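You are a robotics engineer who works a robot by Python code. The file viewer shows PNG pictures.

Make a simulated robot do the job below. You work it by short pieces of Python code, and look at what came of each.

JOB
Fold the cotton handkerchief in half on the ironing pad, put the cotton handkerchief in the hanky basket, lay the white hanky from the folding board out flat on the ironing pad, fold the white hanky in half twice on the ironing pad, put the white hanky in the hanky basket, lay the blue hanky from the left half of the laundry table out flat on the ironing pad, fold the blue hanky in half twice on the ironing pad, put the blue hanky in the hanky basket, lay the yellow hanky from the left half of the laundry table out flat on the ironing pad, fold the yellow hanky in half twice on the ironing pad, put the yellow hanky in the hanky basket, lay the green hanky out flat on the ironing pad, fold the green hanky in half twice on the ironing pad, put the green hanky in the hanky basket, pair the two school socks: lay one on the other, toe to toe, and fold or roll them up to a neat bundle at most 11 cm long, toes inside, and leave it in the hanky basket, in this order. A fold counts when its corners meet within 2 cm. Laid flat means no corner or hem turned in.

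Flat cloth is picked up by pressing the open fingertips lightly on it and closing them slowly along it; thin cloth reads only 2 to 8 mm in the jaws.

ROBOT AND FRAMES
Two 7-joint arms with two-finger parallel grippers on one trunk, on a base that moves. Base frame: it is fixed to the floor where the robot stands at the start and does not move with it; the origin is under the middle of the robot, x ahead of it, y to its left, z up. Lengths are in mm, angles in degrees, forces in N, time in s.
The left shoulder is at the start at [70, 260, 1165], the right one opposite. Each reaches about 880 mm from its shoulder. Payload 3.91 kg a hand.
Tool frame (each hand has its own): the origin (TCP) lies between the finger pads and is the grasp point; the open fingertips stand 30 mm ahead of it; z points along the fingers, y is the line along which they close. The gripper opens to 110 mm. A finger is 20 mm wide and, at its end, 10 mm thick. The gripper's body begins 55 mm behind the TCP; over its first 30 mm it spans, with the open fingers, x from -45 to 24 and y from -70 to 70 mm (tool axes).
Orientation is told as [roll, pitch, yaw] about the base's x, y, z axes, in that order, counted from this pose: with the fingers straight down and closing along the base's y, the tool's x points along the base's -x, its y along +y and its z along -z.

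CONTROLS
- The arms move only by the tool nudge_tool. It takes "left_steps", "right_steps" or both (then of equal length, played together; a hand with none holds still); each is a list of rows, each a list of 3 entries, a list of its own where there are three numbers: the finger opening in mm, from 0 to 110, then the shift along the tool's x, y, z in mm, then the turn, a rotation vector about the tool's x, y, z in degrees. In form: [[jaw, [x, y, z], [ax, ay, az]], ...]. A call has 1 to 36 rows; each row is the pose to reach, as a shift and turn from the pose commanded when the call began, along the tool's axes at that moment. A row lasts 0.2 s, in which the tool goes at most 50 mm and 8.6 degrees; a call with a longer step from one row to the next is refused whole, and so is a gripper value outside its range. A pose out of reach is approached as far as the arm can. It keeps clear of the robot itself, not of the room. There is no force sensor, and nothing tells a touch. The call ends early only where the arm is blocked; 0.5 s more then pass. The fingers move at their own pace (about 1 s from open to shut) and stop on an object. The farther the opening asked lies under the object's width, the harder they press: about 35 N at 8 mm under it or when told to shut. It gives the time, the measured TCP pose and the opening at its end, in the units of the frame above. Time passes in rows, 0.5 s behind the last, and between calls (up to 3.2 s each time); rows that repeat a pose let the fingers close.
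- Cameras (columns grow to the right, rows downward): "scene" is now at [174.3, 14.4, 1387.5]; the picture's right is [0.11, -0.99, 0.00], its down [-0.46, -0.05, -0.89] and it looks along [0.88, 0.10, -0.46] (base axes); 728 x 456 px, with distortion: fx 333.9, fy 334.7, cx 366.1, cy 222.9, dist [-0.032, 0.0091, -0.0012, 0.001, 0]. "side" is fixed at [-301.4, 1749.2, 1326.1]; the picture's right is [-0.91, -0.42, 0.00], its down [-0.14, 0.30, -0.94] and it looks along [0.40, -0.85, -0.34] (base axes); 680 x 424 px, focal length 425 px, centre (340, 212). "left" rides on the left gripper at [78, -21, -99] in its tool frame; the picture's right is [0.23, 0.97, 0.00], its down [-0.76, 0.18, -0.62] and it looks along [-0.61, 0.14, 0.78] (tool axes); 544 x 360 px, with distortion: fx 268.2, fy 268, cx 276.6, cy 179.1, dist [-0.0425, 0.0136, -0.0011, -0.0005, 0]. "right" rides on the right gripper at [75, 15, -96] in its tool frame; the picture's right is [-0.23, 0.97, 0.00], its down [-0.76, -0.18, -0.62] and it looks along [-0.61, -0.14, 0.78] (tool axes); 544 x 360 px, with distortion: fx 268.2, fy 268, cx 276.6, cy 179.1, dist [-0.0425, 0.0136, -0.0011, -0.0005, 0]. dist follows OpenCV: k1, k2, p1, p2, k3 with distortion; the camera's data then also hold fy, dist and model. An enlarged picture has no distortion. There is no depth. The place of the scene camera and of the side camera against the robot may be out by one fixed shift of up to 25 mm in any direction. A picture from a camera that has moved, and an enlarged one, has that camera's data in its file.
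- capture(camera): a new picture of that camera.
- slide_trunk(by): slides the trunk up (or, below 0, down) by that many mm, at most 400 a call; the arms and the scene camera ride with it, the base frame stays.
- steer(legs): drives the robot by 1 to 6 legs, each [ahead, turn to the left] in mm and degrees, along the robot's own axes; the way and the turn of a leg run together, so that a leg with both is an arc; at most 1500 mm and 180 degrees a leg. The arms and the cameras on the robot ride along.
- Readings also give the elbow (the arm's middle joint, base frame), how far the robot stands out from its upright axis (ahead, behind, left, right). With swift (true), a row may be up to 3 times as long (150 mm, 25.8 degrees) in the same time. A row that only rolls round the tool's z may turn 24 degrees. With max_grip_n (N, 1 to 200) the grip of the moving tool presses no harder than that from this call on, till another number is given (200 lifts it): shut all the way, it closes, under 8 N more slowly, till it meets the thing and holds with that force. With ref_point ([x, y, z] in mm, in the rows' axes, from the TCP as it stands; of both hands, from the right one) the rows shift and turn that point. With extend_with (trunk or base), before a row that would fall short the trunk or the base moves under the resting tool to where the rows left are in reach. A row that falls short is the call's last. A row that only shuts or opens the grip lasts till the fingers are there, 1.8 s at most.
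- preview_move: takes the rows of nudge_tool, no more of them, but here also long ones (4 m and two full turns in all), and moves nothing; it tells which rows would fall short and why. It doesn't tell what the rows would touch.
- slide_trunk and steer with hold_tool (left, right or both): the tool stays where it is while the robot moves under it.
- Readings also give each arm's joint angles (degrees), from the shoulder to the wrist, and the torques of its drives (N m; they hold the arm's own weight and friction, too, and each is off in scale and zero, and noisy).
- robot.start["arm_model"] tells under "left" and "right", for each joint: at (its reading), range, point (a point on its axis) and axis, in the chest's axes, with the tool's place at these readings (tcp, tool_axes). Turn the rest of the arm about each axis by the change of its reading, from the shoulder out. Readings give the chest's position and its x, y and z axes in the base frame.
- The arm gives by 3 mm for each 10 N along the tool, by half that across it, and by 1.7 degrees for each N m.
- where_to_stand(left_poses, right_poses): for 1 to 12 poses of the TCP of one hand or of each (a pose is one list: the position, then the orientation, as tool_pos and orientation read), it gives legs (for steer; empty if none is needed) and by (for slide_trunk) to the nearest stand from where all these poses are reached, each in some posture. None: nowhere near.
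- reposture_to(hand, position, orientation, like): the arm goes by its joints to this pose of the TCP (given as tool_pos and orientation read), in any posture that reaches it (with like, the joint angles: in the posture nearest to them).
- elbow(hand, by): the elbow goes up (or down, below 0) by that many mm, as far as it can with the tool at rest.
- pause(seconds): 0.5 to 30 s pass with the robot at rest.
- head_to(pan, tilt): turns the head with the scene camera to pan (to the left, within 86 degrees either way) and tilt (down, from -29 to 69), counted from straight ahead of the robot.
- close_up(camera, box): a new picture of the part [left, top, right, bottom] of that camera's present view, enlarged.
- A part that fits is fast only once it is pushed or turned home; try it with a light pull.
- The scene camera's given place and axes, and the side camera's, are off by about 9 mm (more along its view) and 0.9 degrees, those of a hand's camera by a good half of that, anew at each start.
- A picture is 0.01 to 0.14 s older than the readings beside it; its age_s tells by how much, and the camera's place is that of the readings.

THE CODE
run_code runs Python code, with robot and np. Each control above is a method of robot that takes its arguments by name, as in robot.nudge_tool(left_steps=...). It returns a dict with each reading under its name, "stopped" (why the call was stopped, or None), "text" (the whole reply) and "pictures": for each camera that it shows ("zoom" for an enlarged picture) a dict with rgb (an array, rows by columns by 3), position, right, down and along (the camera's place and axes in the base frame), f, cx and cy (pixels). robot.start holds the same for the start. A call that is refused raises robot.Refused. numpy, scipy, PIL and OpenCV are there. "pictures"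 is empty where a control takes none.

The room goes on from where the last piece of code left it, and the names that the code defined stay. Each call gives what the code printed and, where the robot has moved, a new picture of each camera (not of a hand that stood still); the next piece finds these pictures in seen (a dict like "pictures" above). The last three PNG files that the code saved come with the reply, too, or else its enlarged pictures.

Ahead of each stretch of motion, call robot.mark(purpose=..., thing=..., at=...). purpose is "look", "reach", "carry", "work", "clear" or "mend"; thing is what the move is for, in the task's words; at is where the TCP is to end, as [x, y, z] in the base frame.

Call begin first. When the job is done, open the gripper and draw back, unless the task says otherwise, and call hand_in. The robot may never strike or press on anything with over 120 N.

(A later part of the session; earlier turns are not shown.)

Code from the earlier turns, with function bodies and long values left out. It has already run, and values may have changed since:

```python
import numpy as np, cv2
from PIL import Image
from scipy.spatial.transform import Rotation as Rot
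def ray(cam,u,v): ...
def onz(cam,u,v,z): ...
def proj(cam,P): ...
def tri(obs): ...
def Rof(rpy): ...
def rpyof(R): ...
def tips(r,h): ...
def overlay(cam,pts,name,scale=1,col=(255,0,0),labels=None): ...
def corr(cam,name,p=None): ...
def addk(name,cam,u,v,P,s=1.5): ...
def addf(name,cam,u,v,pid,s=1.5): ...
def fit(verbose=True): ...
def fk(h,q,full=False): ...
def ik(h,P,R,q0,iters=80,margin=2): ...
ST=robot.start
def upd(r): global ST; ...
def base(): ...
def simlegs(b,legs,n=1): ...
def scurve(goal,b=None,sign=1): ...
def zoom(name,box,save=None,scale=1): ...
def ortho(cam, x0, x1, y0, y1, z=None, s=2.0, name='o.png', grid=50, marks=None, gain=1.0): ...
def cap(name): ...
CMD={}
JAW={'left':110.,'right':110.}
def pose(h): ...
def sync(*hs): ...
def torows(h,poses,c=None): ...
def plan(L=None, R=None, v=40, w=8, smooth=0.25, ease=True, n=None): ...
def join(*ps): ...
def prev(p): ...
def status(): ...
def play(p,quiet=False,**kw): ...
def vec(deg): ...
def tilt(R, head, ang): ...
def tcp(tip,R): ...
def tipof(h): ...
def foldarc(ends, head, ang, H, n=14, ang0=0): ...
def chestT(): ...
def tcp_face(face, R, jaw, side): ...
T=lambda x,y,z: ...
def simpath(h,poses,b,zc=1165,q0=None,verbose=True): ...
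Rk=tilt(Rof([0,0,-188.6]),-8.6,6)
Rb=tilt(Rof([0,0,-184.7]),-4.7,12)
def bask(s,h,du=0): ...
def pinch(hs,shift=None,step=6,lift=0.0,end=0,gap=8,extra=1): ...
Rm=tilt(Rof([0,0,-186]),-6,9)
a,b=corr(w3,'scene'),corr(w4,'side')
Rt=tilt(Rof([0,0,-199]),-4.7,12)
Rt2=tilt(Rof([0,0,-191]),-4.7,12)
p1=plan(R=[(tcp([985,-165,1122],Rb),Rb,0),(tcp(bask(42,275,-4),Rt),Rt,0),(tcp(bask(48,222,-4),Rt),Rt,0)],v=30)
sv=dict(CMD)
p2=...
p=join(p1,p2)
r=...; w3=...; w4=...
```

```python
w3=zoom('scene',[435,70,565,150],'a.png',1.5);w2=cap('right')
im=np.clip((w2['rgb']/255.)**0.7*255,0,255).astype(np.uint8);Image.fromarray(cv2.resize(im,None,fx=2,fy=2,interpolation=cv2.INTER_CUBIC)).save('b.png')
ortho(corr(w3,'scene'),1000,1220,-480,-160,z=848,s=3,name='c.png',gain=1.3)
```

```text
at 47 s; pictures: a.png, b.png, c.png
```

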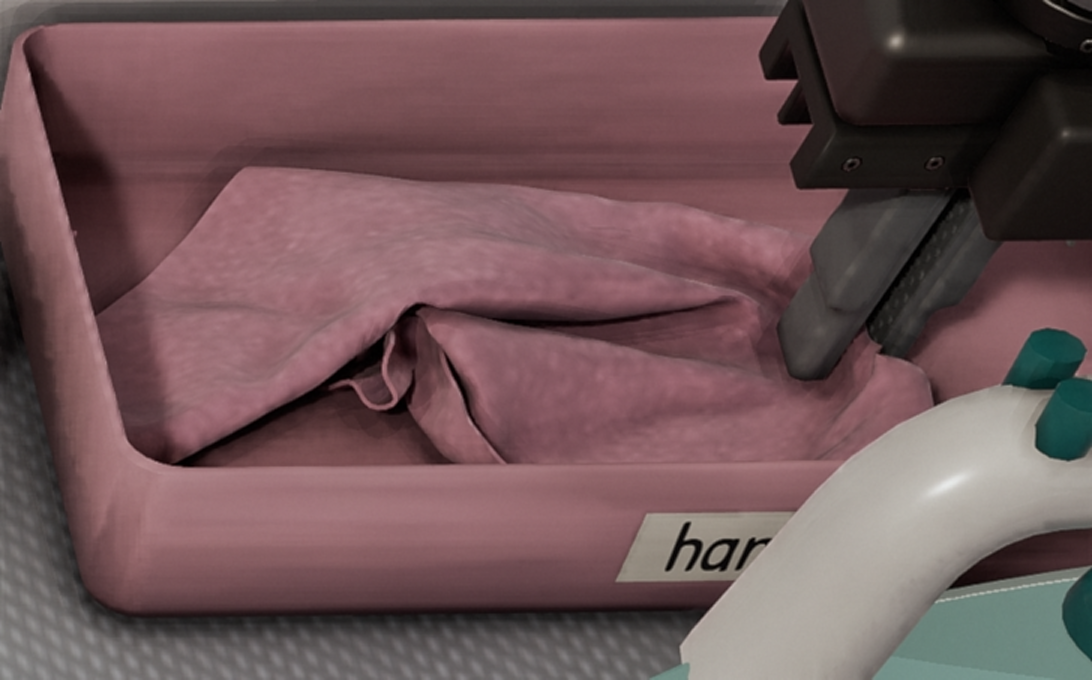

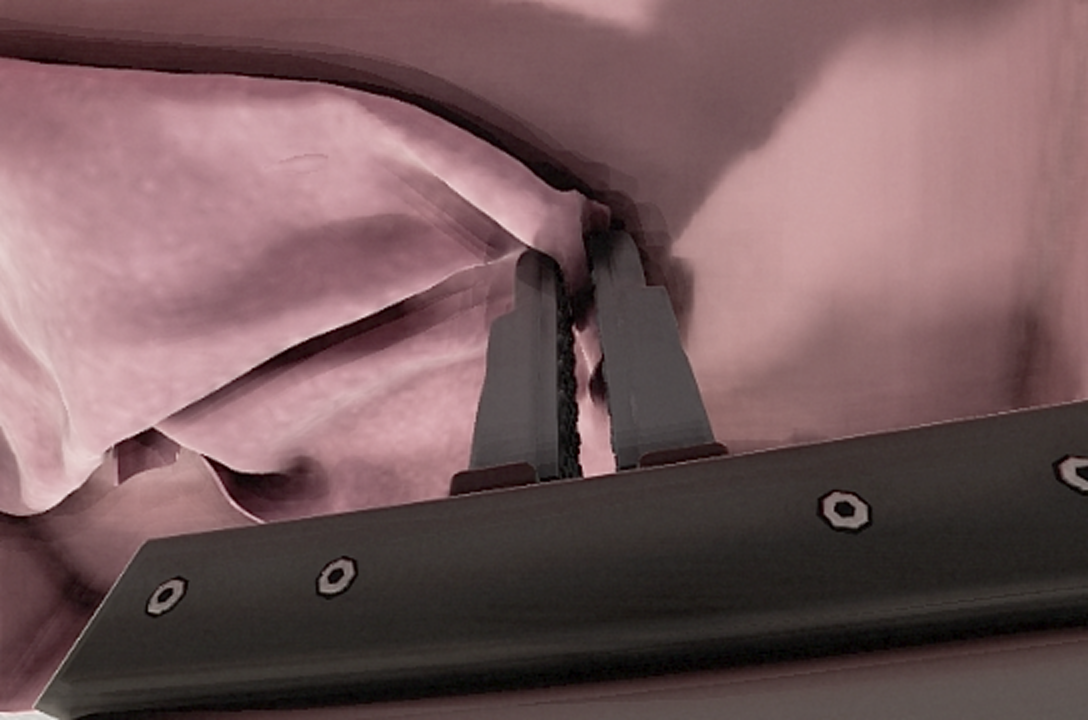

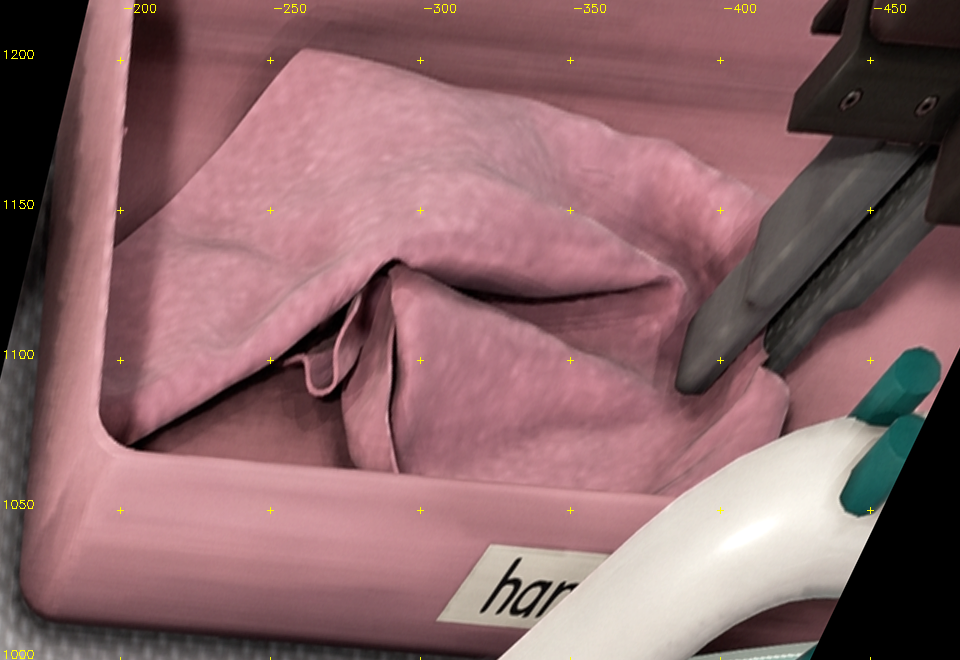

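```python
robot.mark(purpose='mend',thing='cotton handkerchief',at=[1100,-235,1090])
p=plan(R=[(tcp(bask(170,90),Rb),Rb,0),(tcp(bask(75,195),Rb),Rb,0),(tcp(bask(62,222),Rb),Rb,0)],v=26)
r=play(p)
w3=zoom('scene',[400,0,600,150]);w4=zoom('side',[235,95,335,165])
```

```text
left [ 669.5  461.  1020.2] [0.0, 0.1, -77.4] gap 44.3 err [0.  0.  0.1] 0.1 q [133, 47, -123, 132, -72, 21, 78] tq [16.66, -5.55, 7.09, -2.0] elb [502.0, 625.0, 1340.0]
right [1101.6 -236.2 1093.9] [0.0, 11.9, 175.2] gap 7.0 err [-0.1  0.1 -0.4] 0.1 q [124, 34, -131, 58, -78, 27, -50] tq [23.05, -7.13, 4.54, -4.69] elb [813.0, -293.0, 1331.0]
t 50.1 chest [356.2, 52.0, 1164.8]
at 51 s; pictures: scene, right, side, 109_zoom.png, 110_zoom.png
```

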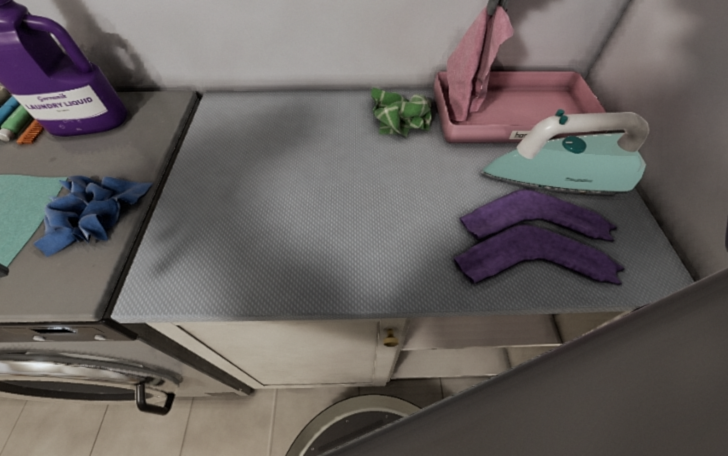

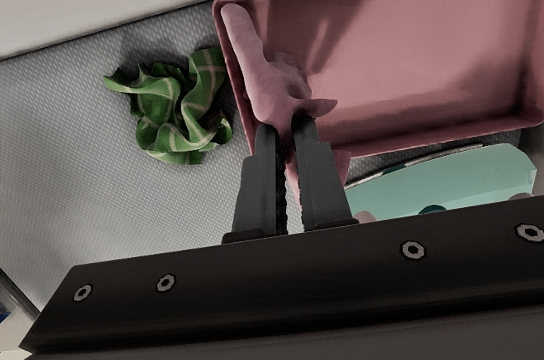

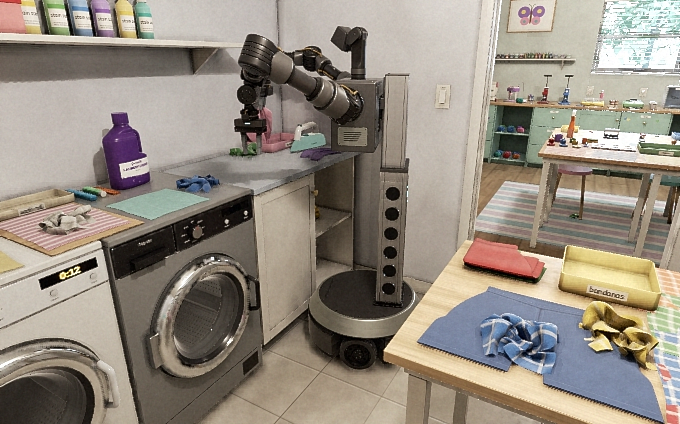

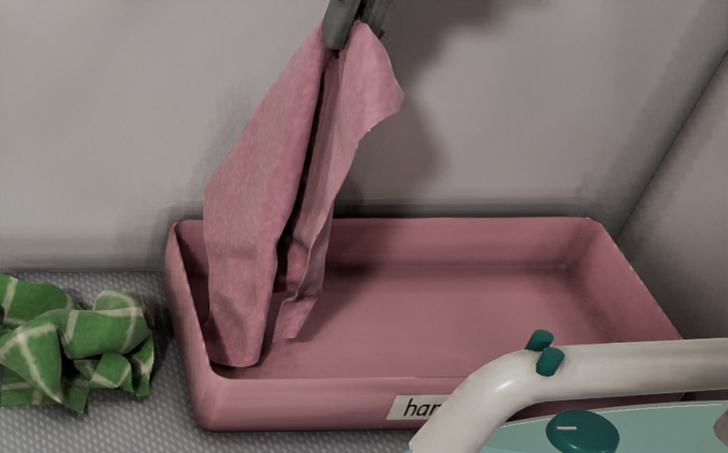

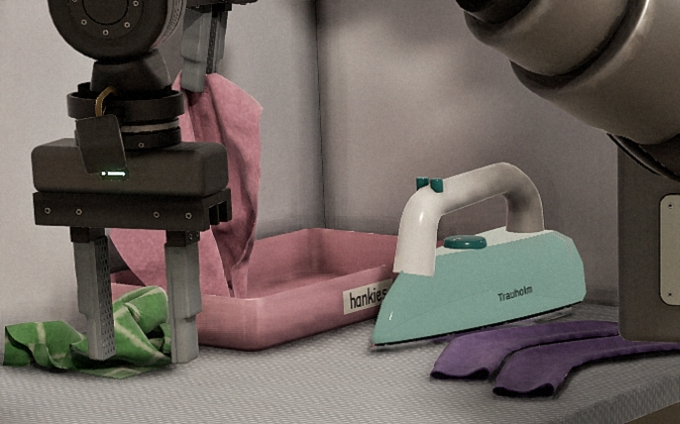

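```python
def show(z,name,g=0.75,s=2):
    im=np.clip((z['rgb']/255.)**g*255,0,255).astype(np.uint8);Image.fromarray(cv2.resize(im,None,fx=s,fy=s,interpolation=cv2.INTER_CUBIC)).save(name)
w3=zoom('scene',[400,0,560,135]);show(w3,'a.png',0.8,1.7)
w2=zoom('right',[150,0,420,240]);show(w2,'b.png',0.7,2)
w4=zoom('side',[235,100,300,155]);show(w4,'c.png',0.8,1.3)
```

```text
at 52 s; pictures: a.png, b.png, c.png
```

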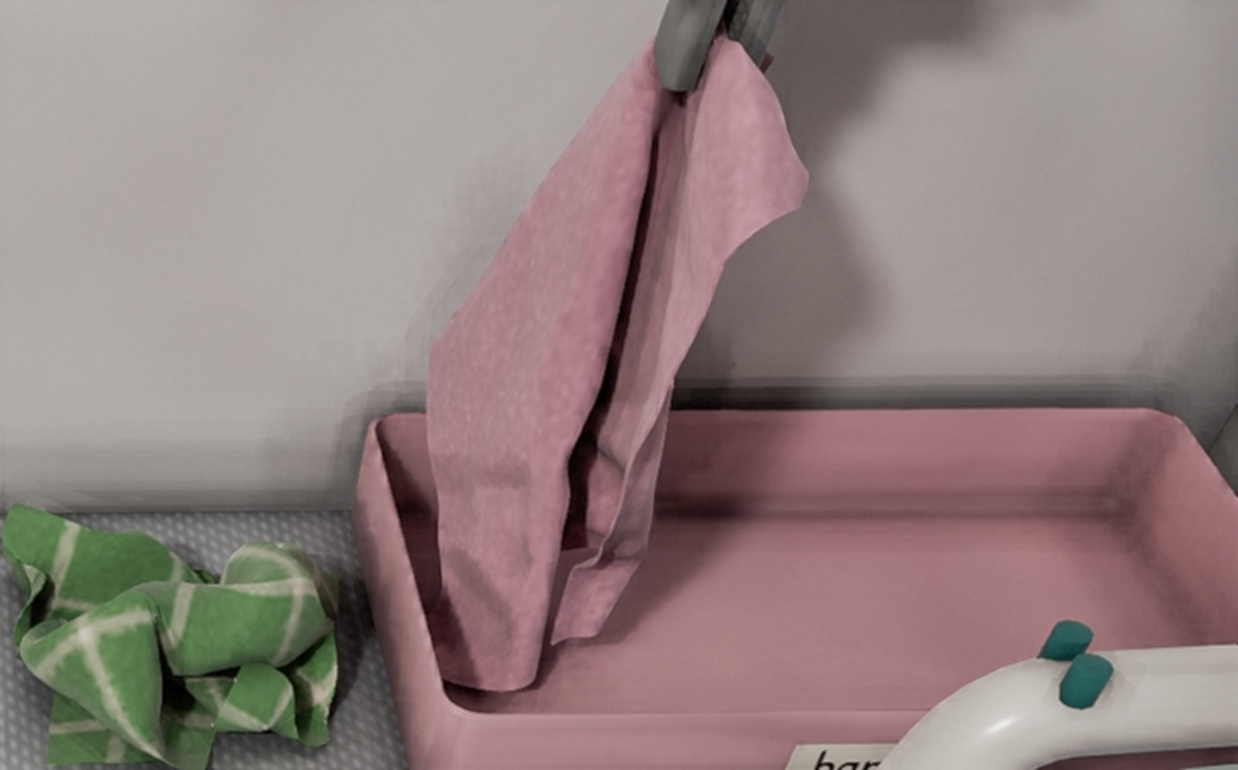

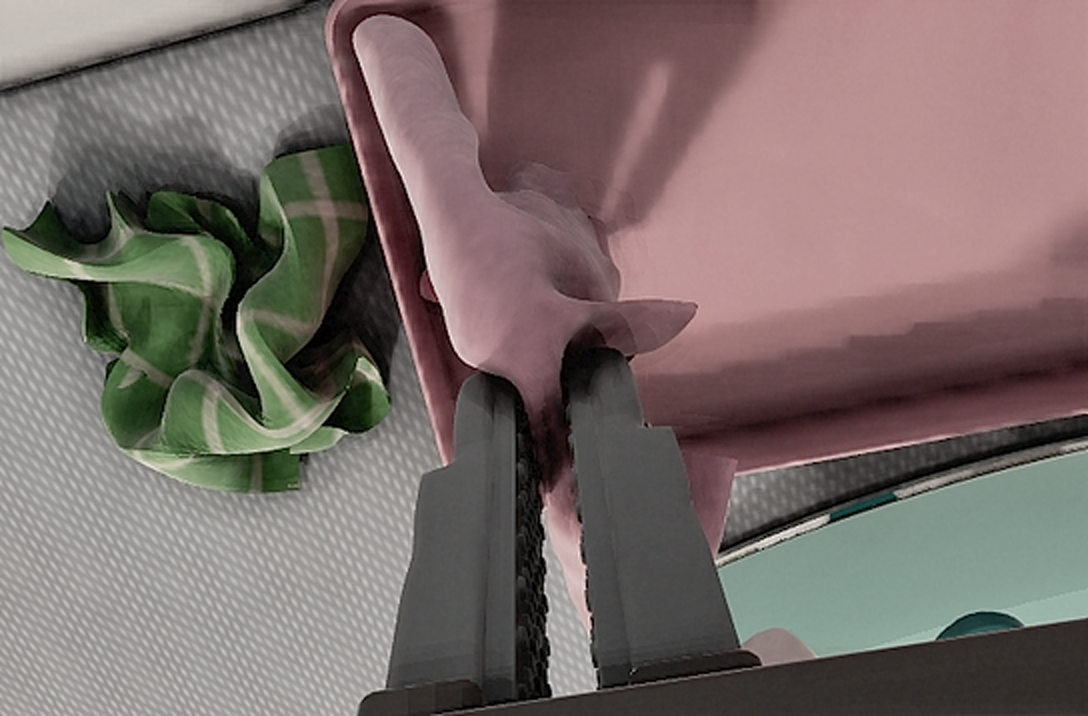

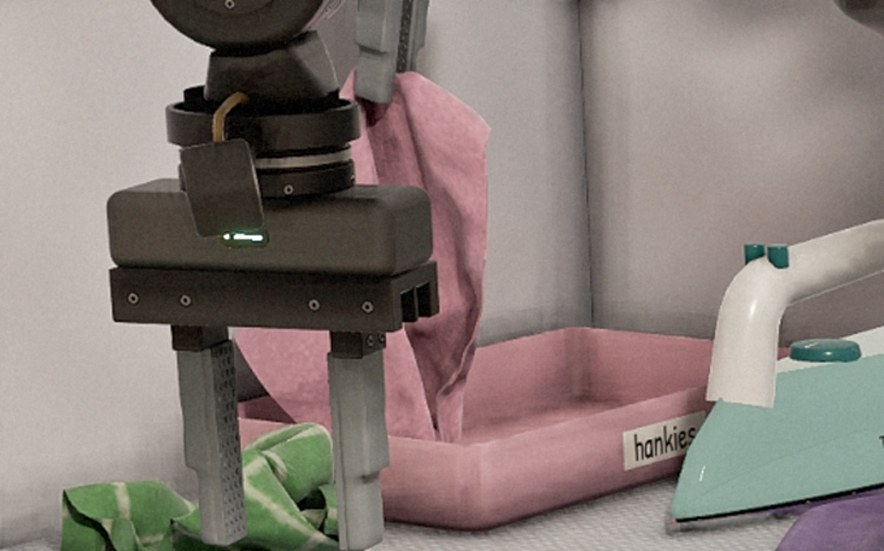

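```python
a,b,c=corr(w3,'scene'),corr(w2,'right'),corr(w4,'side')
T0=tipof('right');print('tip',T0)
def rel(o):
    P,e=tri(o);return P,(P-T0).round(0),round(float(np.linalg.norm(P-T0))),e
print('far tip',rel([(a,430/1.7,355/1.7),(b,362/2,25/2)]))
print('tail near',rel([(a,807/1.7,180/1.7),(b,738/2,460/2),(c,490/1.3,128/1.3)]))
print('tail far',rel([(a,770/1.7,60/1.7),(b,696/2,304/2)]))
print('left bulge',rel([(a,445/1.7,682/1.7),(b,421/2,285/2)]))
print('low corner a',rel([(a,552/1.7,643/1.7),(c,440/1.3,440/1.3)]))
print('kink',rel([(a,672/1.7,385/1.7),(c,480/1.3,300/1.3)]))
for q in((535,690),(552,643),(597,636),(572,568),(565,548)):
    print(q,[onz(a,q[0]/1.7,q[1]/1.7,z).round(0) for z in(845,865,885)])
```

```text
tip [1107.91981246 -236.79151798 1065.        ]
far tip (array([1195.8, -201.8,  925.1]), array([  88.,   35., -140.]), 169, [2.5, 2.5])
tail near (array([1074.8, -270.8, 1045. ]), array([-33., -34., -20.]), 52, [5.2, 5.7, 9.7])
tail far (array([1119.2, -264.3, 1063. ]), array([ 11., -28.,  -2.]), 30, [1.3, 1.3])
left bulge (array([1105.2, -188.6,  842.3]), array([  -3.,   48., -223.]), 228, [11.9, 11.9])
low corner a (array([1075.9, -226.3,  878.1]), array([ -32.,   10., -187.]), 190, [2.7, 2.7])
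kink (array([1072.2, -248.8,  965.9]), array([-36., -12., -99.]), 106, [13.9, 13.9])
(535, 690) [array([1086., -232.,  845.]), array([1061., -219.,  865.]), array([1036., -207.,  885.])]
(552, 643) [array([1115., -248.,  845.]), array([1089., -235.,  865.]), array([1063., -222.,  885.])]
(597, 636) [array([1117., -268.,  845.]), array([1091., -254.,  865.]), array([1065., -240.,  885.])]
(572, 568) [array([1164., -271.,  845.]), array([1136., -257.,  865.]), array([1108., -243.,  885.])]
(565, 548) [array([1179., -273.,  845.]), array([1150., -258.,  865.]), array([1122., -244.,  885.])]
at 52 s; pictures: none, as the robot has not moved
```

```python
p=plan(R=[(tcp(bask(55,310,-10),Rb),Rb,0),(tcp([985,-175,1160],Rb),Rb,0),(tcp([885,-70,1150],Rm),Rm,0)],v=28)
r=prev(p)
if 'every row' in r['text']:
    r=play(p)
    w3=zoom('scene',[350,0,560,200]);w4=zoom('side',[245,85,335,165]);w2=zoom('right',[150,0,420,240])
```

```text
14 rows; every row is in reach
left [ 669.4  461.3 1020. ] [0.0, 0.0, -77.4] gap 44.3 err [-0.1  0.3 -0.1] 0.0 q [133, 47, -123, 132, -72, 21, 78] tq [15.86, -5.81, 7.56, -1.87] elb [502.0, 625.0, 1340.0]
right [ 880.4  -69.4 1179.4] [0.2, 8.9, 174.1] gap 7.0 err [ 0.1  0.1 -0.2] 0.2 q [149, 28, -124, 111, -72, 37, 5] tq [15.53, -3.64, 4.68, -5.33] elb [717.0, -283.0, 1451.0]
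t 55.3 chest [356.2, 52.2, 1164.7]
at 57 s; pictures: scene, right, side, 117_zoom.png, 118_zoom.png, 119_zoom.png
```

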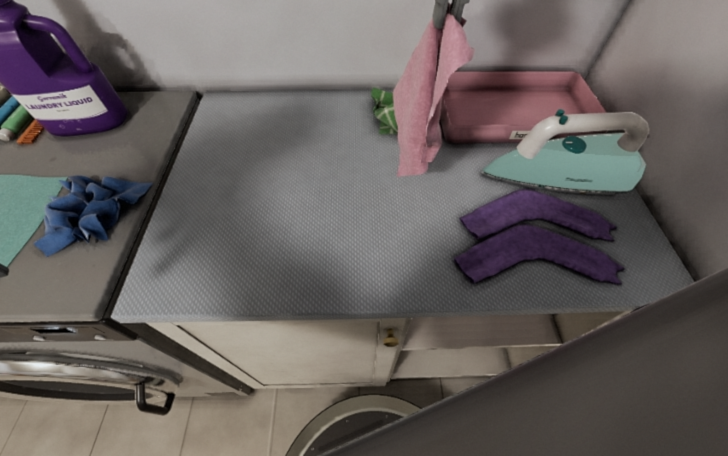

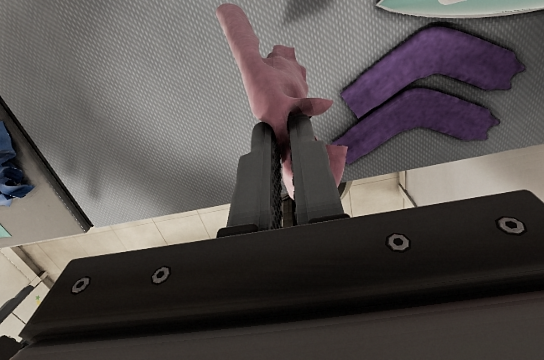

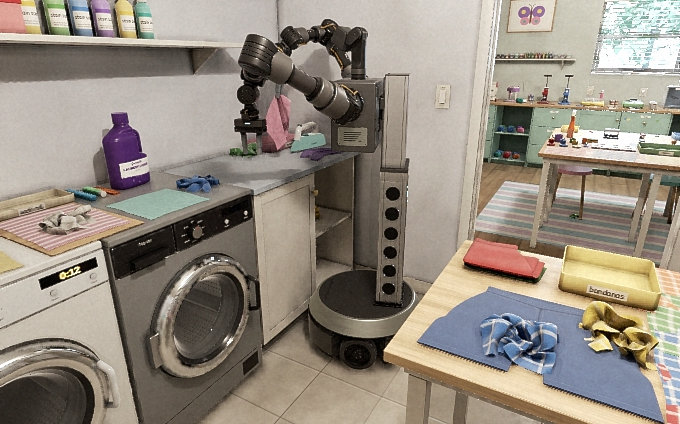

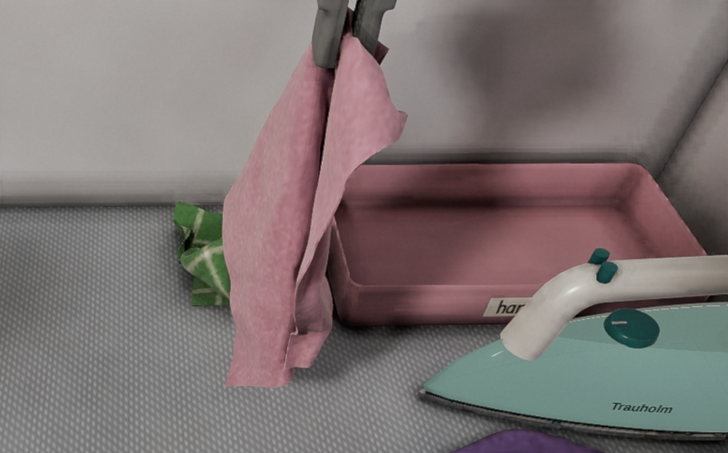

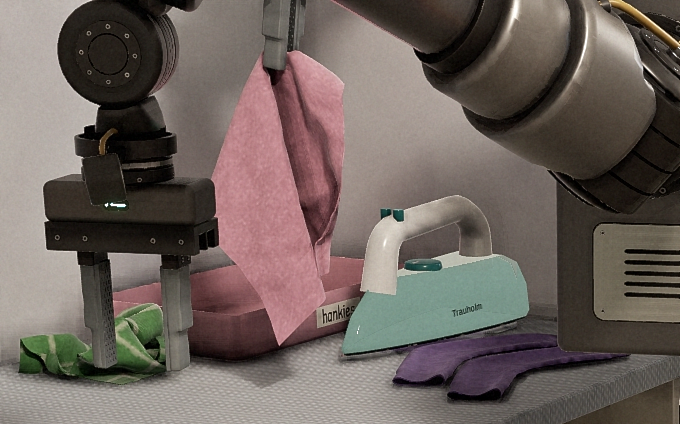

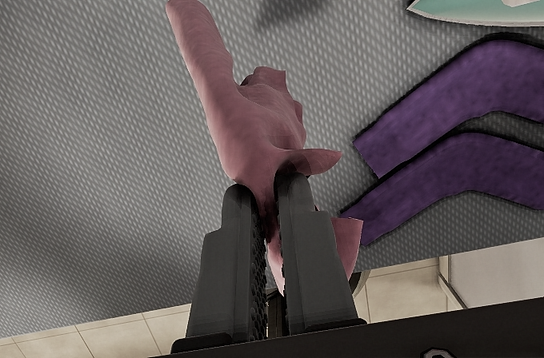

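```python
w3=zoom('scene',[380,90,470,190]);show(w3,'a.png',0.8,1.5)
w4=zoom('side',[262,115,302,155]);show(w4,'b.png',0.8,1.5)
print(w3['rgb'].shape,w4['rgb'].shape)
```

```text
(453, 728, 3) (424, 680, 3)
at 59 s; pictures: a.png, b.png
```

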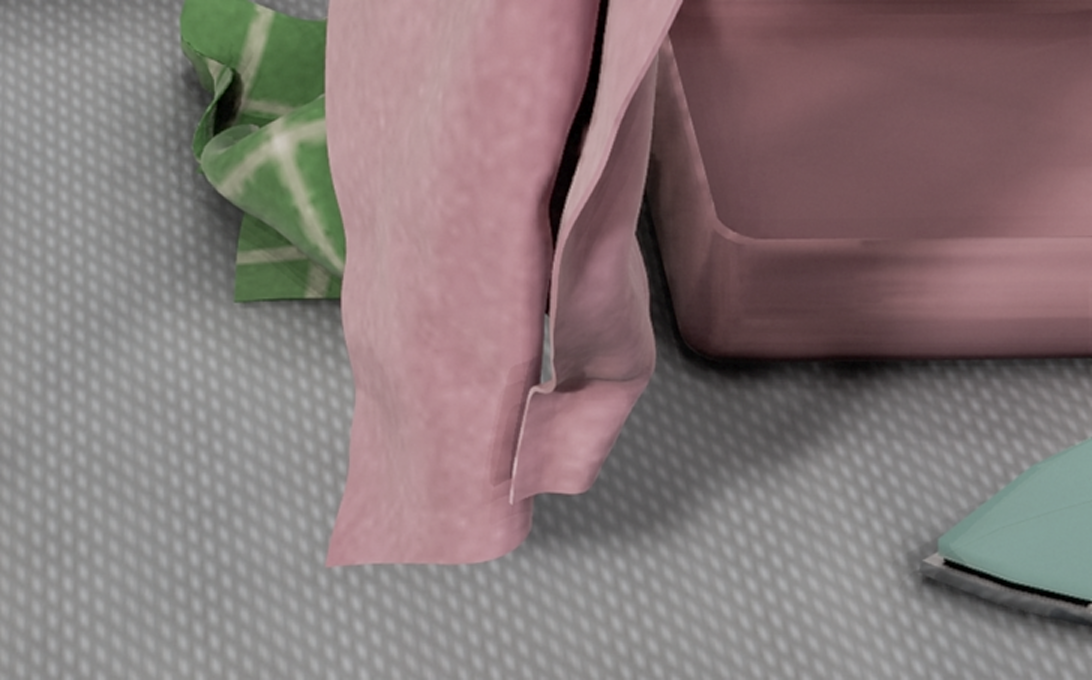

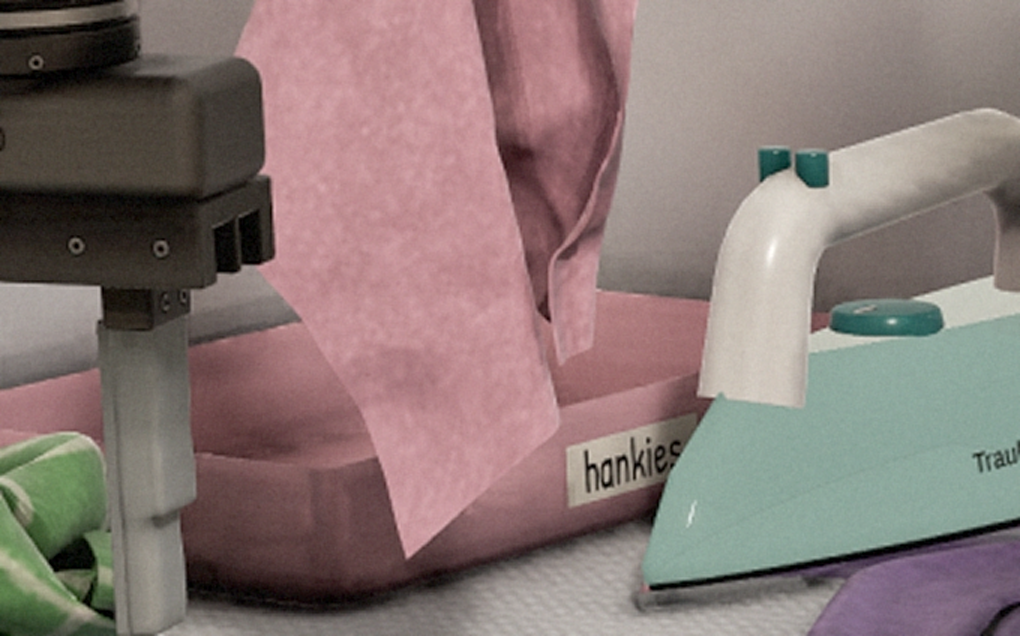

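```python
a,b=corr(w3,'scene'),corr(w4,'side');s=1.5
T0=tipof('right');print(T0)
def T2(p,q,s1=1.5,s2=1.5): return rel([(a,p[0]/s1,p[1]/s1),(b,q[0]/s2,q[1]/s2)])
print('C',T2((327,565),(407,558)));print('B',T2((511,503),(560,365)));print('fold',T2((515,548),(558,428)))
def epi(ca,ua,va,cb,poly):
    # point of the ray in ca that projects onto the polyline in cb
    o,d=ray(ca,ua,va);ts=np.linspace(80,2600,5000);Q=proj(cb,o+ts[:,None]*d);poly=np.array(poly,float)
    den=np.vstack([np.linspace(poly[i],poly[i+1],60) for i in range(len(poly)-1)])
    D=np.linalg.norm(Q[:,None]-den[None],axis=2).min(1);i=D.argmin();return (o+ts[i]*d).round(1),round(D[i],1)
for q in((362,410),(310,330),(270,280)):
    print(epi(b,q[0]/s,q[1]/s,a,np.array([(327,565),(352,480),(356,390),(342,310),(343,240),(325,120),(327,0)])/s))
```

```text
[ 885.  -70. 1150.]
C (array([893.2, -27.9, 896.8]), array([   8.,   42., -253.]), 257, [0.3, 0.3])
B (array([853. , -60.1, 956. ]), array([ -32.,   10., -194.]), 197, [0.2, 0.2])
fold (array([858.4, -65.3, 934.8]), array([ -27.,    5., -215.]), 217, [0.4, 0.4])
(array([911.3, -34.5, 941.4]), np.float64(0.2))
(array([927.8, -32.2, 966. ]), np.float64(0.4))
(array([941. , -31. , 981.1]), np.float64(0.2))
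at 59 s; pictures: none, as the robot has not moved
```

```python
robot.mark(purpose='mend',thing='cotton handkerchief: take a corner with the left hand',at=[820,95,955])
Rr1=tilt(Rof([0,0,-128]),0,12)
Rl1=tilt(Rof([0,0,-90]),-90,70)
p=plan(L=[(tcp([760,300,985],tilt(Rof([0,0,-85]),-90,35)),tilt(Rof([0,0,-85]),-90,35),44),(tcp([820,140,965],Rl1),Rl1,44)],
       R=[(tcp([868,-15,1185],tilt(Rof([0,0,-157]),0,10)),tilt(Rof([0,0,-157]),0,10),0),(tcp([850,40,1200],Rr1),Rr1,0)],v=32,w=6)
r=prev(p)
if 'every row' in r['text']:
    r=play(p);r=upd(robot.pause(seconds=1.0))
    w3=zoom('scene',[230,0,470,220]);w4=zoom('side',[225,75,335,175])
```

```text
14 rows; every row is in reach
left [820.2 168.2 975.2] [0.4, -69.8, -90.4] gap 44.3 err [ 0.2  0.  -0.1] 0.2 q [86, 32, -103, 103, -14, 29, 70] tq [23.55, 1.2, 9.49, 1.55] elb [636.0, 578.0, 1135.0]
right [ 843.6   40.1 1229.3] [9.4, 7.5, -127.3] gap 6.8 err [-0.2  0.1 -0. ] 0.2 q [153, 13, -120, 104, -66, 44, -42] tq [14.78, 0.98, 3.66, -6.03] elb [681.0, -194.0, 1493.0]
t 62.2 chest [356.4, 51.6, 1164.9]
at 64 s; pictures: scene, right, left, side, 126_zoom.png, 127_zoom.png
```

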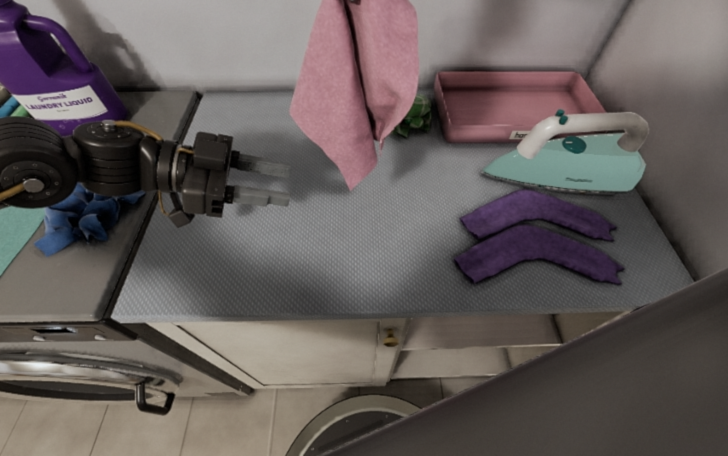

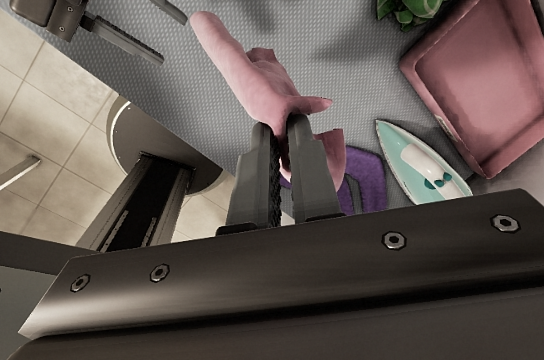

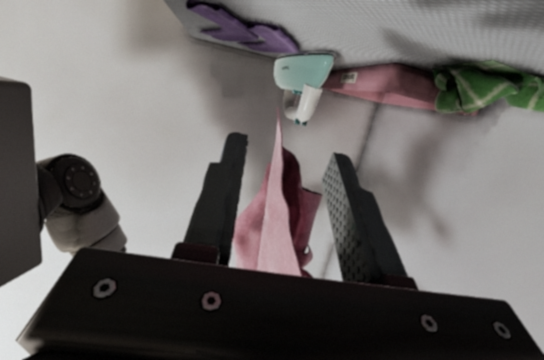

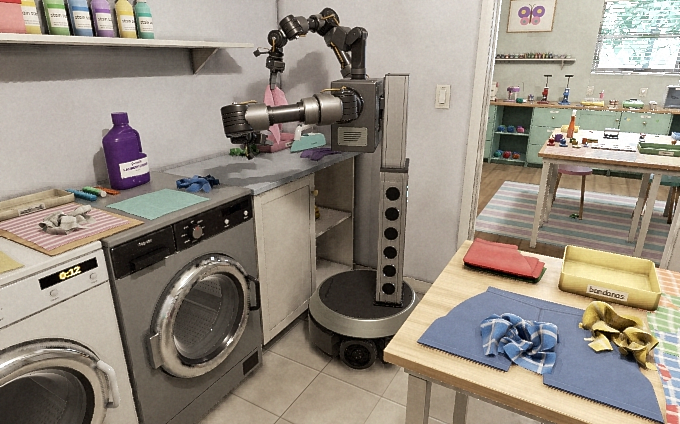

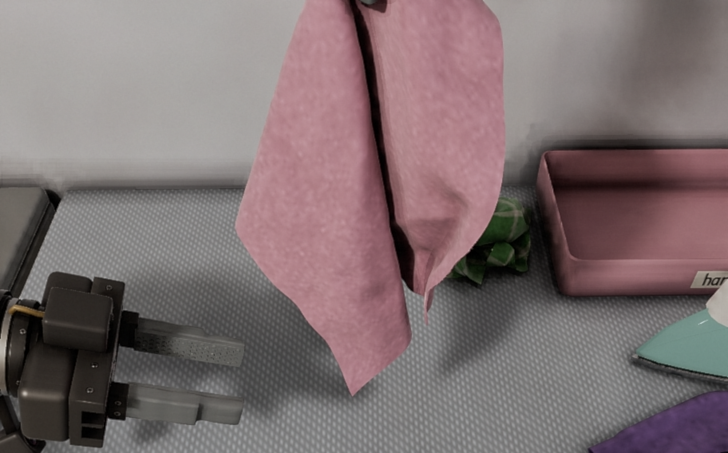

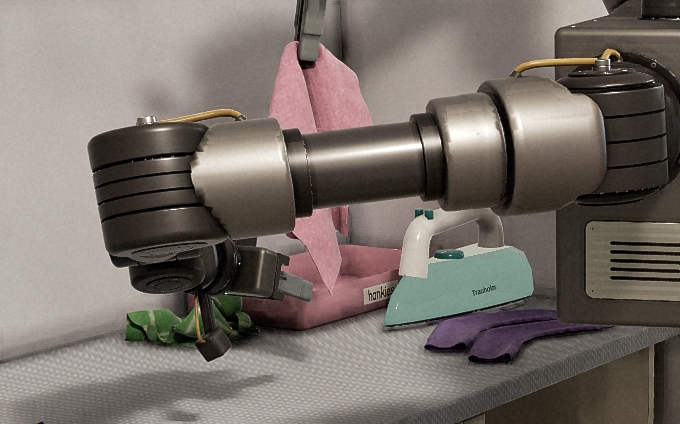

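```python
a,b,c=corr(w3,'scene'),corr(w4,'side'),cap('left')
Cc,e=tri([(a,353,396),(b,332,294),(c,279,109)]);print(Cc,e)
def lowpts(h,P,R):
    sy=-21 if h=='left' else 15
    cam=P+R@np.array([88,sy,-105]);body=[P+R@np.array([x,y,z]) for x in(-45,24) for y in(-70,70) for z in(-55,-85)]
    return 'cam bottom',round(cam[2]-28),'body low',round(min(q[2] for q in body))
for ang in(70,62,55):
    R=tilt(Rof([0,0,-90]),-90,ang);P=Cc-R@np.array([3,0,14]);print(ang,P.round(),lowpts('left',P,R))
```

```text
[817.6  61.8 946.1] [0.7, 1.4, 1.2]
70 [818.  74. 954.] ('cam bottom', 879, 'body low', 950)
62 [818.  73. 955.] ('cam bottom', 899, 'body low', 960)
55 [818.  72. 957.] ('cam bottom', 917, 'body low', 968)
at 65 s; pictures: none, as the robot has not moved
```

```python
P=Cc-Rl1@np.array([4,0,13])
p=plan(L=[(P,Rl1,34)],v=30)
p['left']+=[(P,Rl1,j) for j in(20,8,0,0)]
r=play(p,max_grip_n=25)
w1=zoom('left',[170,60,420,225]);w3=zoom('scene',[280,120,420,220])
```

```text
left [817.3  72.5 954.3] [-0.2, -69.8, -90.0] gap 1.9 err [-0.3 -0.1 -0. ] 0.3 q [83, 21, -102, 101, -12, 19, 72] tq [23.48, -0.14, 9.36, 2.37] elb [681.0, 514.0, 1110.0]
right [ 843.9   39.7 1229. ] [9.4, 7.5, -127.4] gap 6.8 err [ 0.1 -0.3 -0.3] 0.2 q [153, 13, -120, 104, -66, 45, -42] tq [14.69, 1.14, 3.41, -6.34] elb [681.0, -194.0, 1492.0]
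t 69.8 chest [356.3, 51.8, 1163.8]
at 70 s; pictures: scene, left, side, 131_zoom.png, 132_zoom.png
```

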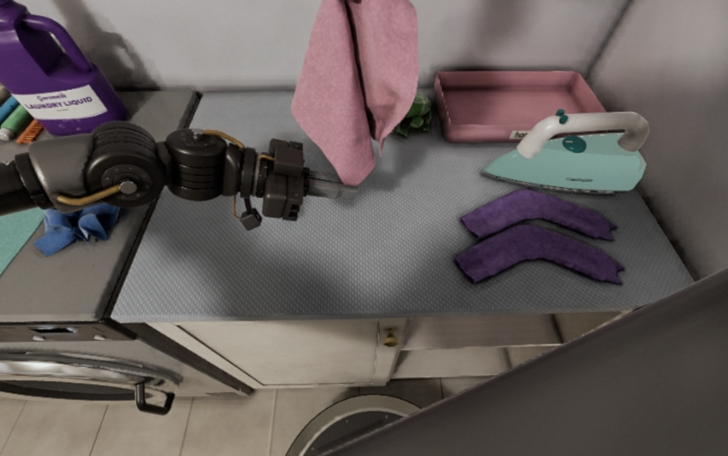

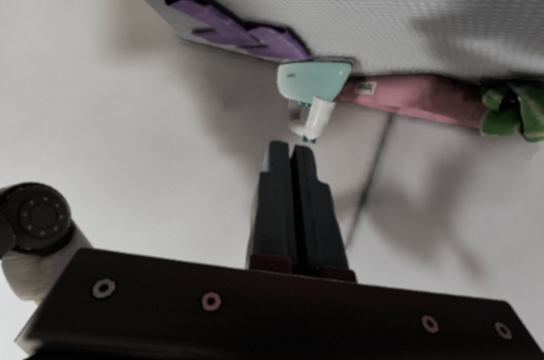

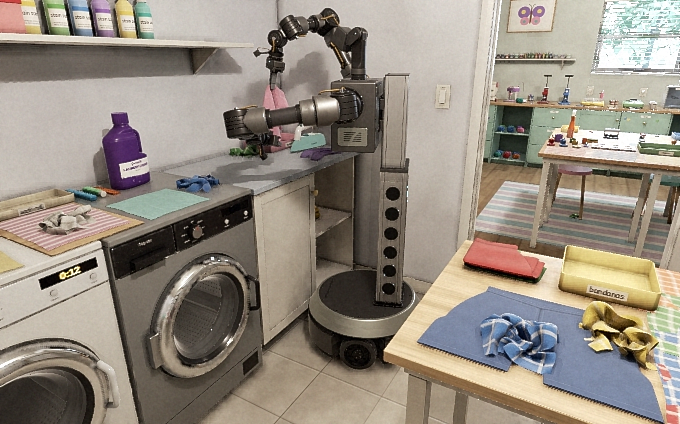

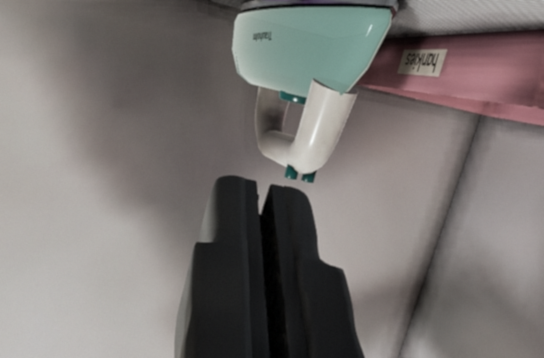

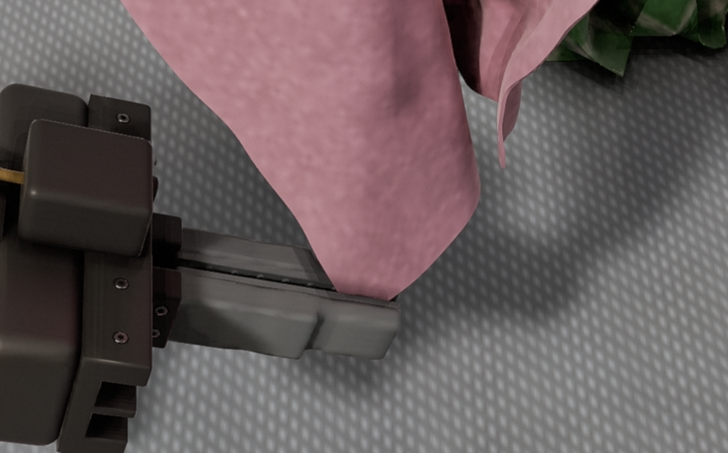

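```python
def K(tip,R,j): return (tcp(tip,R),R,j)
Ry=lambda yaw,head=0,ang=0: tilt(Rof([0,0,yaw]),head,ang)
p1=plan(L=[K([826,120,1030],Ry(-90,-90,48),0),K([830,170,1130],Ry(-90,-90,22),0)],
        R=[K([845,-5,1165],Ry(-110,20,10),0),K([840,-30,1110],Ry(-95,80,20),0)],v=30)
sv=dict(CMD),dict(JAW)
for h in p1: CMD[h]=p1[h][-1][:2]
p2={'left':[p1['left'][-1]]*2,'right':[p1['right'][-1][:2]+(j,) for j in(25,44)]}
JAW['right']=44
p3=plan(L=[K([830,150,1195],Ry(-90,-90,10),0)],R=[K([830,-110,1040],Ry(-90,90,55),44)],v=30)
CMD.update(sv[0]);JAW.update(sv[1])
p=join(p1,p2,p3);r=prev(p)
if 'every row' in r['text']:
    r=play(p);r=upd(robot.pause(seconds=1.0))
    w3=zoom('scene',[150,0,470,260]);w4=zoom('side',[215,75,335,185])
```

```text
17 rows; every row is in reach
STOPPED: stopped in row 16 (right hand): the arm was blocked; the commanded pose is now the measured one
t: 74.6
left_tool_pos: [830.1, 165.5, 1195.4]
left_orientation: [-0.3, -15.2, -89.9]
left_finger_gap: 1.9
left_joint angles: [136.4, 5.0, -109.8, 85.4, -58.0, 52.6, 78.7]
left_joint torques: [19.98, 4.83, 6.02, -3.83, 0.35, -0.05, 0.07]
left_elbow: [618.0, 393.0, 1432.0]
right_tool_pos: [834.6, -79.8, 1092.5]
right_orientation: [0.2, 39.4, -92.3]
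right_finger_gap: 44.4
right_joint angles: [137.5, 64.0, -121.9, 130.8, -43.5, 23.9, -83.7]
right_joint torques: [13.19, -9.12, 6.85, -3.17, 1.47, -0.06, -0.05]
right_elbow: [708.0, -465.0, 1293.0]
left joints allow a turn about the tool's z of: [280.0, -100.0]
right joints allow a turn about the tool's z of: [250.0, -80.0]
trunk travel left (down, up): [-674.0, 266.0]
robot x, y, heading: [355.1, 51.5, 14.6]
stands out: [560.0, 280.0, 330.0, 660.0]
chest position: [356.6, 52.2, 1164.4]
chest axes: [[0.9675, 0.2527, -0.0004], [-0.2527, 0.9675, -0.0004], [0.0003, 0.0005, 1.0]]
head pan, tilt: [-22.0, 55.0]
stopped in row 16 (right hand): the arm was blocked; the commanded pose is now the measured one
left [ 830.1  165.5 1195.4] [-0.3, -15.2, -89.9] gap 1.9 err [  0.1  10.3 -29.1] 5.2 q [136, 5, -110, 85, -58, 53, 79] tq [19.98, 4.83, 6.02, -3.83] elb [618.0, 393.0, 1432.0]
right [ 834.6  -79.8 1092.5] [0.2, 39.4, -92.3] gap 44.4 err [ 4.6 54.8 35.3] 15.8 q [138, 64, -122, 131, -44, 24, -84] tq [13.19, -9.12, 6.85, -3.17] elb [708.0, -465.0, 1293.0]
t 74.6 chest [356.6, 52.2, 1164.4]
Traceback (most recent call last):
  File "code50", line 14, in <module>
    r=play(p);r=upd(robot.pause(seconds=1.0))
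  File "code16", line 71, in play
    print(r['text']);status();sync(*p.keys());raise RuntimeError('move fell short')
                                              ^^^^^^^^^^^^^^^^^^^^^^^^^^^^^^^^^^^^^
RuntimeError: move fell short
at 75 s; pictures: scene, right, left, side
```

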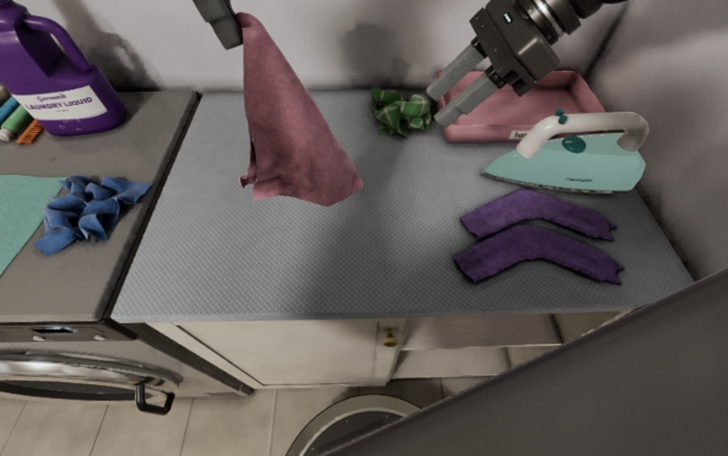

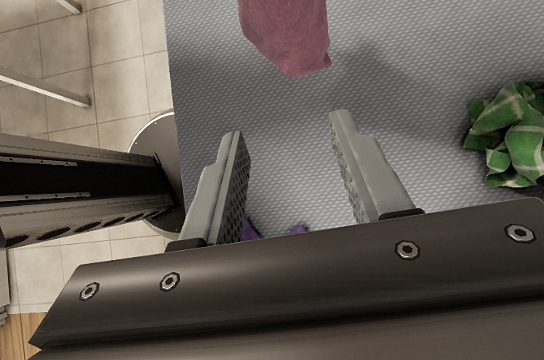

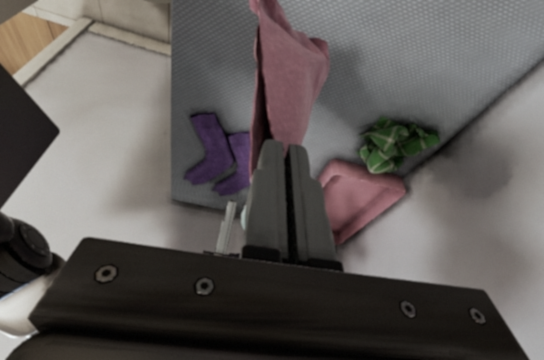

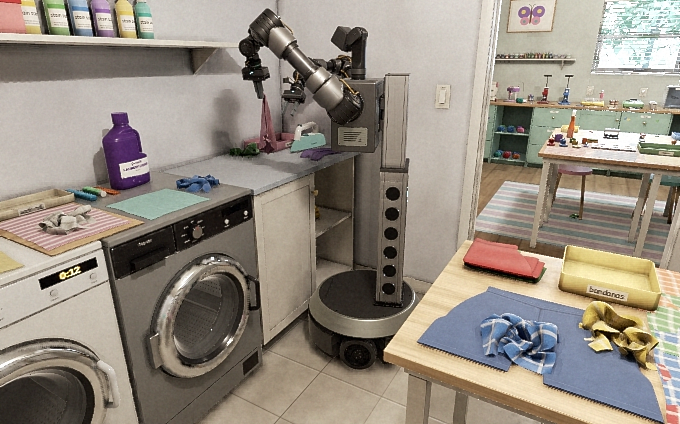

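```python
def wallR(x): return -497-(x-626)*0.082   # y of the right wall
def wallB(y): return 1240+0.082*y          # x of the back wall
def clear(p,b=None,zc=None,verbose=True):
    b=base() if b is None else b; zc=ST['chest position'][2] if zc is None else zc
    A=Rot.from_euler('z',b[2],degrees=True).as_matrix();c=np.array([b[0],b[1],zc]);ok=True
    for h in p:
        q=np.array(ST[h+'_joint angles']);m=dict(wall=999,back=999,shelf=999,top=999,err=0)
        for P,R,_ in p[h]:
            q,e=ik(h,A.T@(np.array(P)-c),A.T@R,q,margin=0.3);pts=c+fk(h,q,True)[2]@A.T
            sy=-21 if h=='left' else 15
            S=[(pts[3],72),(pts[4],60),(pts[5],55),((pts[3]+pts[4])/2,55),((pts[3]+pts[1])/2,65),(P+R@np.array([85,sy,-103]),28)]+[(P+R@np.array([x,y,z]),4) for x in(-45,24) for y in(-70,70) for z in(-55,-110)]
            m['err']=max(m['err'],e)
            for s,rad in S:
                m['wall']=min(m['wall'],s[1]-rad-wallR(s[0]));m['back']=min(m['back'],wallB(s[1])-s[0]-rad)
                d=np.linalg.norm([max(0,1018+0.082*(s[1]+70)-s[0]),max(0,-75-s[1]),max(0,1372-s[2],s[2]-1700)])-rad;m['shelf']=min(m['shelf'],d)
                if s[0]+rad>665+0.082*s[1]: m['top']=min(m['top'],s[2]-rad-(850 if s[1]>420 else 840))
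        if verbose: print(h,{k:round(x) for k,x in m.items()},'end q',q.round(0),'elbow',pts[3].round(0))
        ok&= m['wall']>35 and m['back']>12 and m['shelf']>25 and m['top']>8
    return ok
def go(p,force=False,**kw):
    ok=clear(p);r=prev(p)
    if (ok or force) and 'every row' in r['text']: return play(p,**kw)
    raise RuntimeError('not played')
JAW['right']=44;JAW['left']=0
w3=zoom('scene',[210,0,450,230]);w4=zoom('side',[235,85,315,165]);w2=zoom('right',[190,0,390,135])
```

```text
at 79 s; pictures: 137_zoom.png, 138_zoom.png, 139_zoom.png
```

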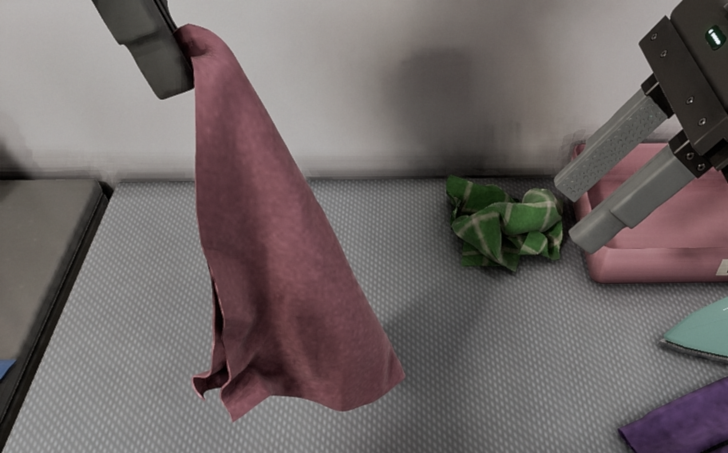

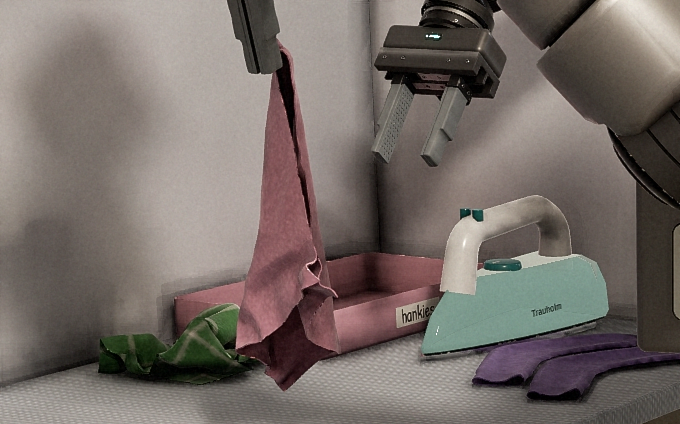

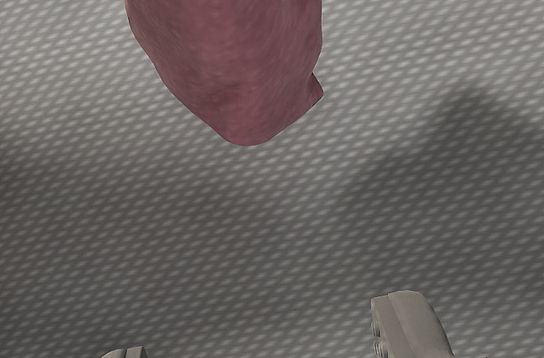

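```python
w3=zoom('scene',[215,135,335,215]);show(w3,'a.png',0.7,1.5)
w4=zoom('side',[240,118,300,162]);show(w4,'b.png',0.7,1.5)
w1=zoom('left',[190,0,400,140]);show(w1,'c.png',0.7,1.5)
```

```text
at 83 s; pictures: a.png, b.png, c.png
```

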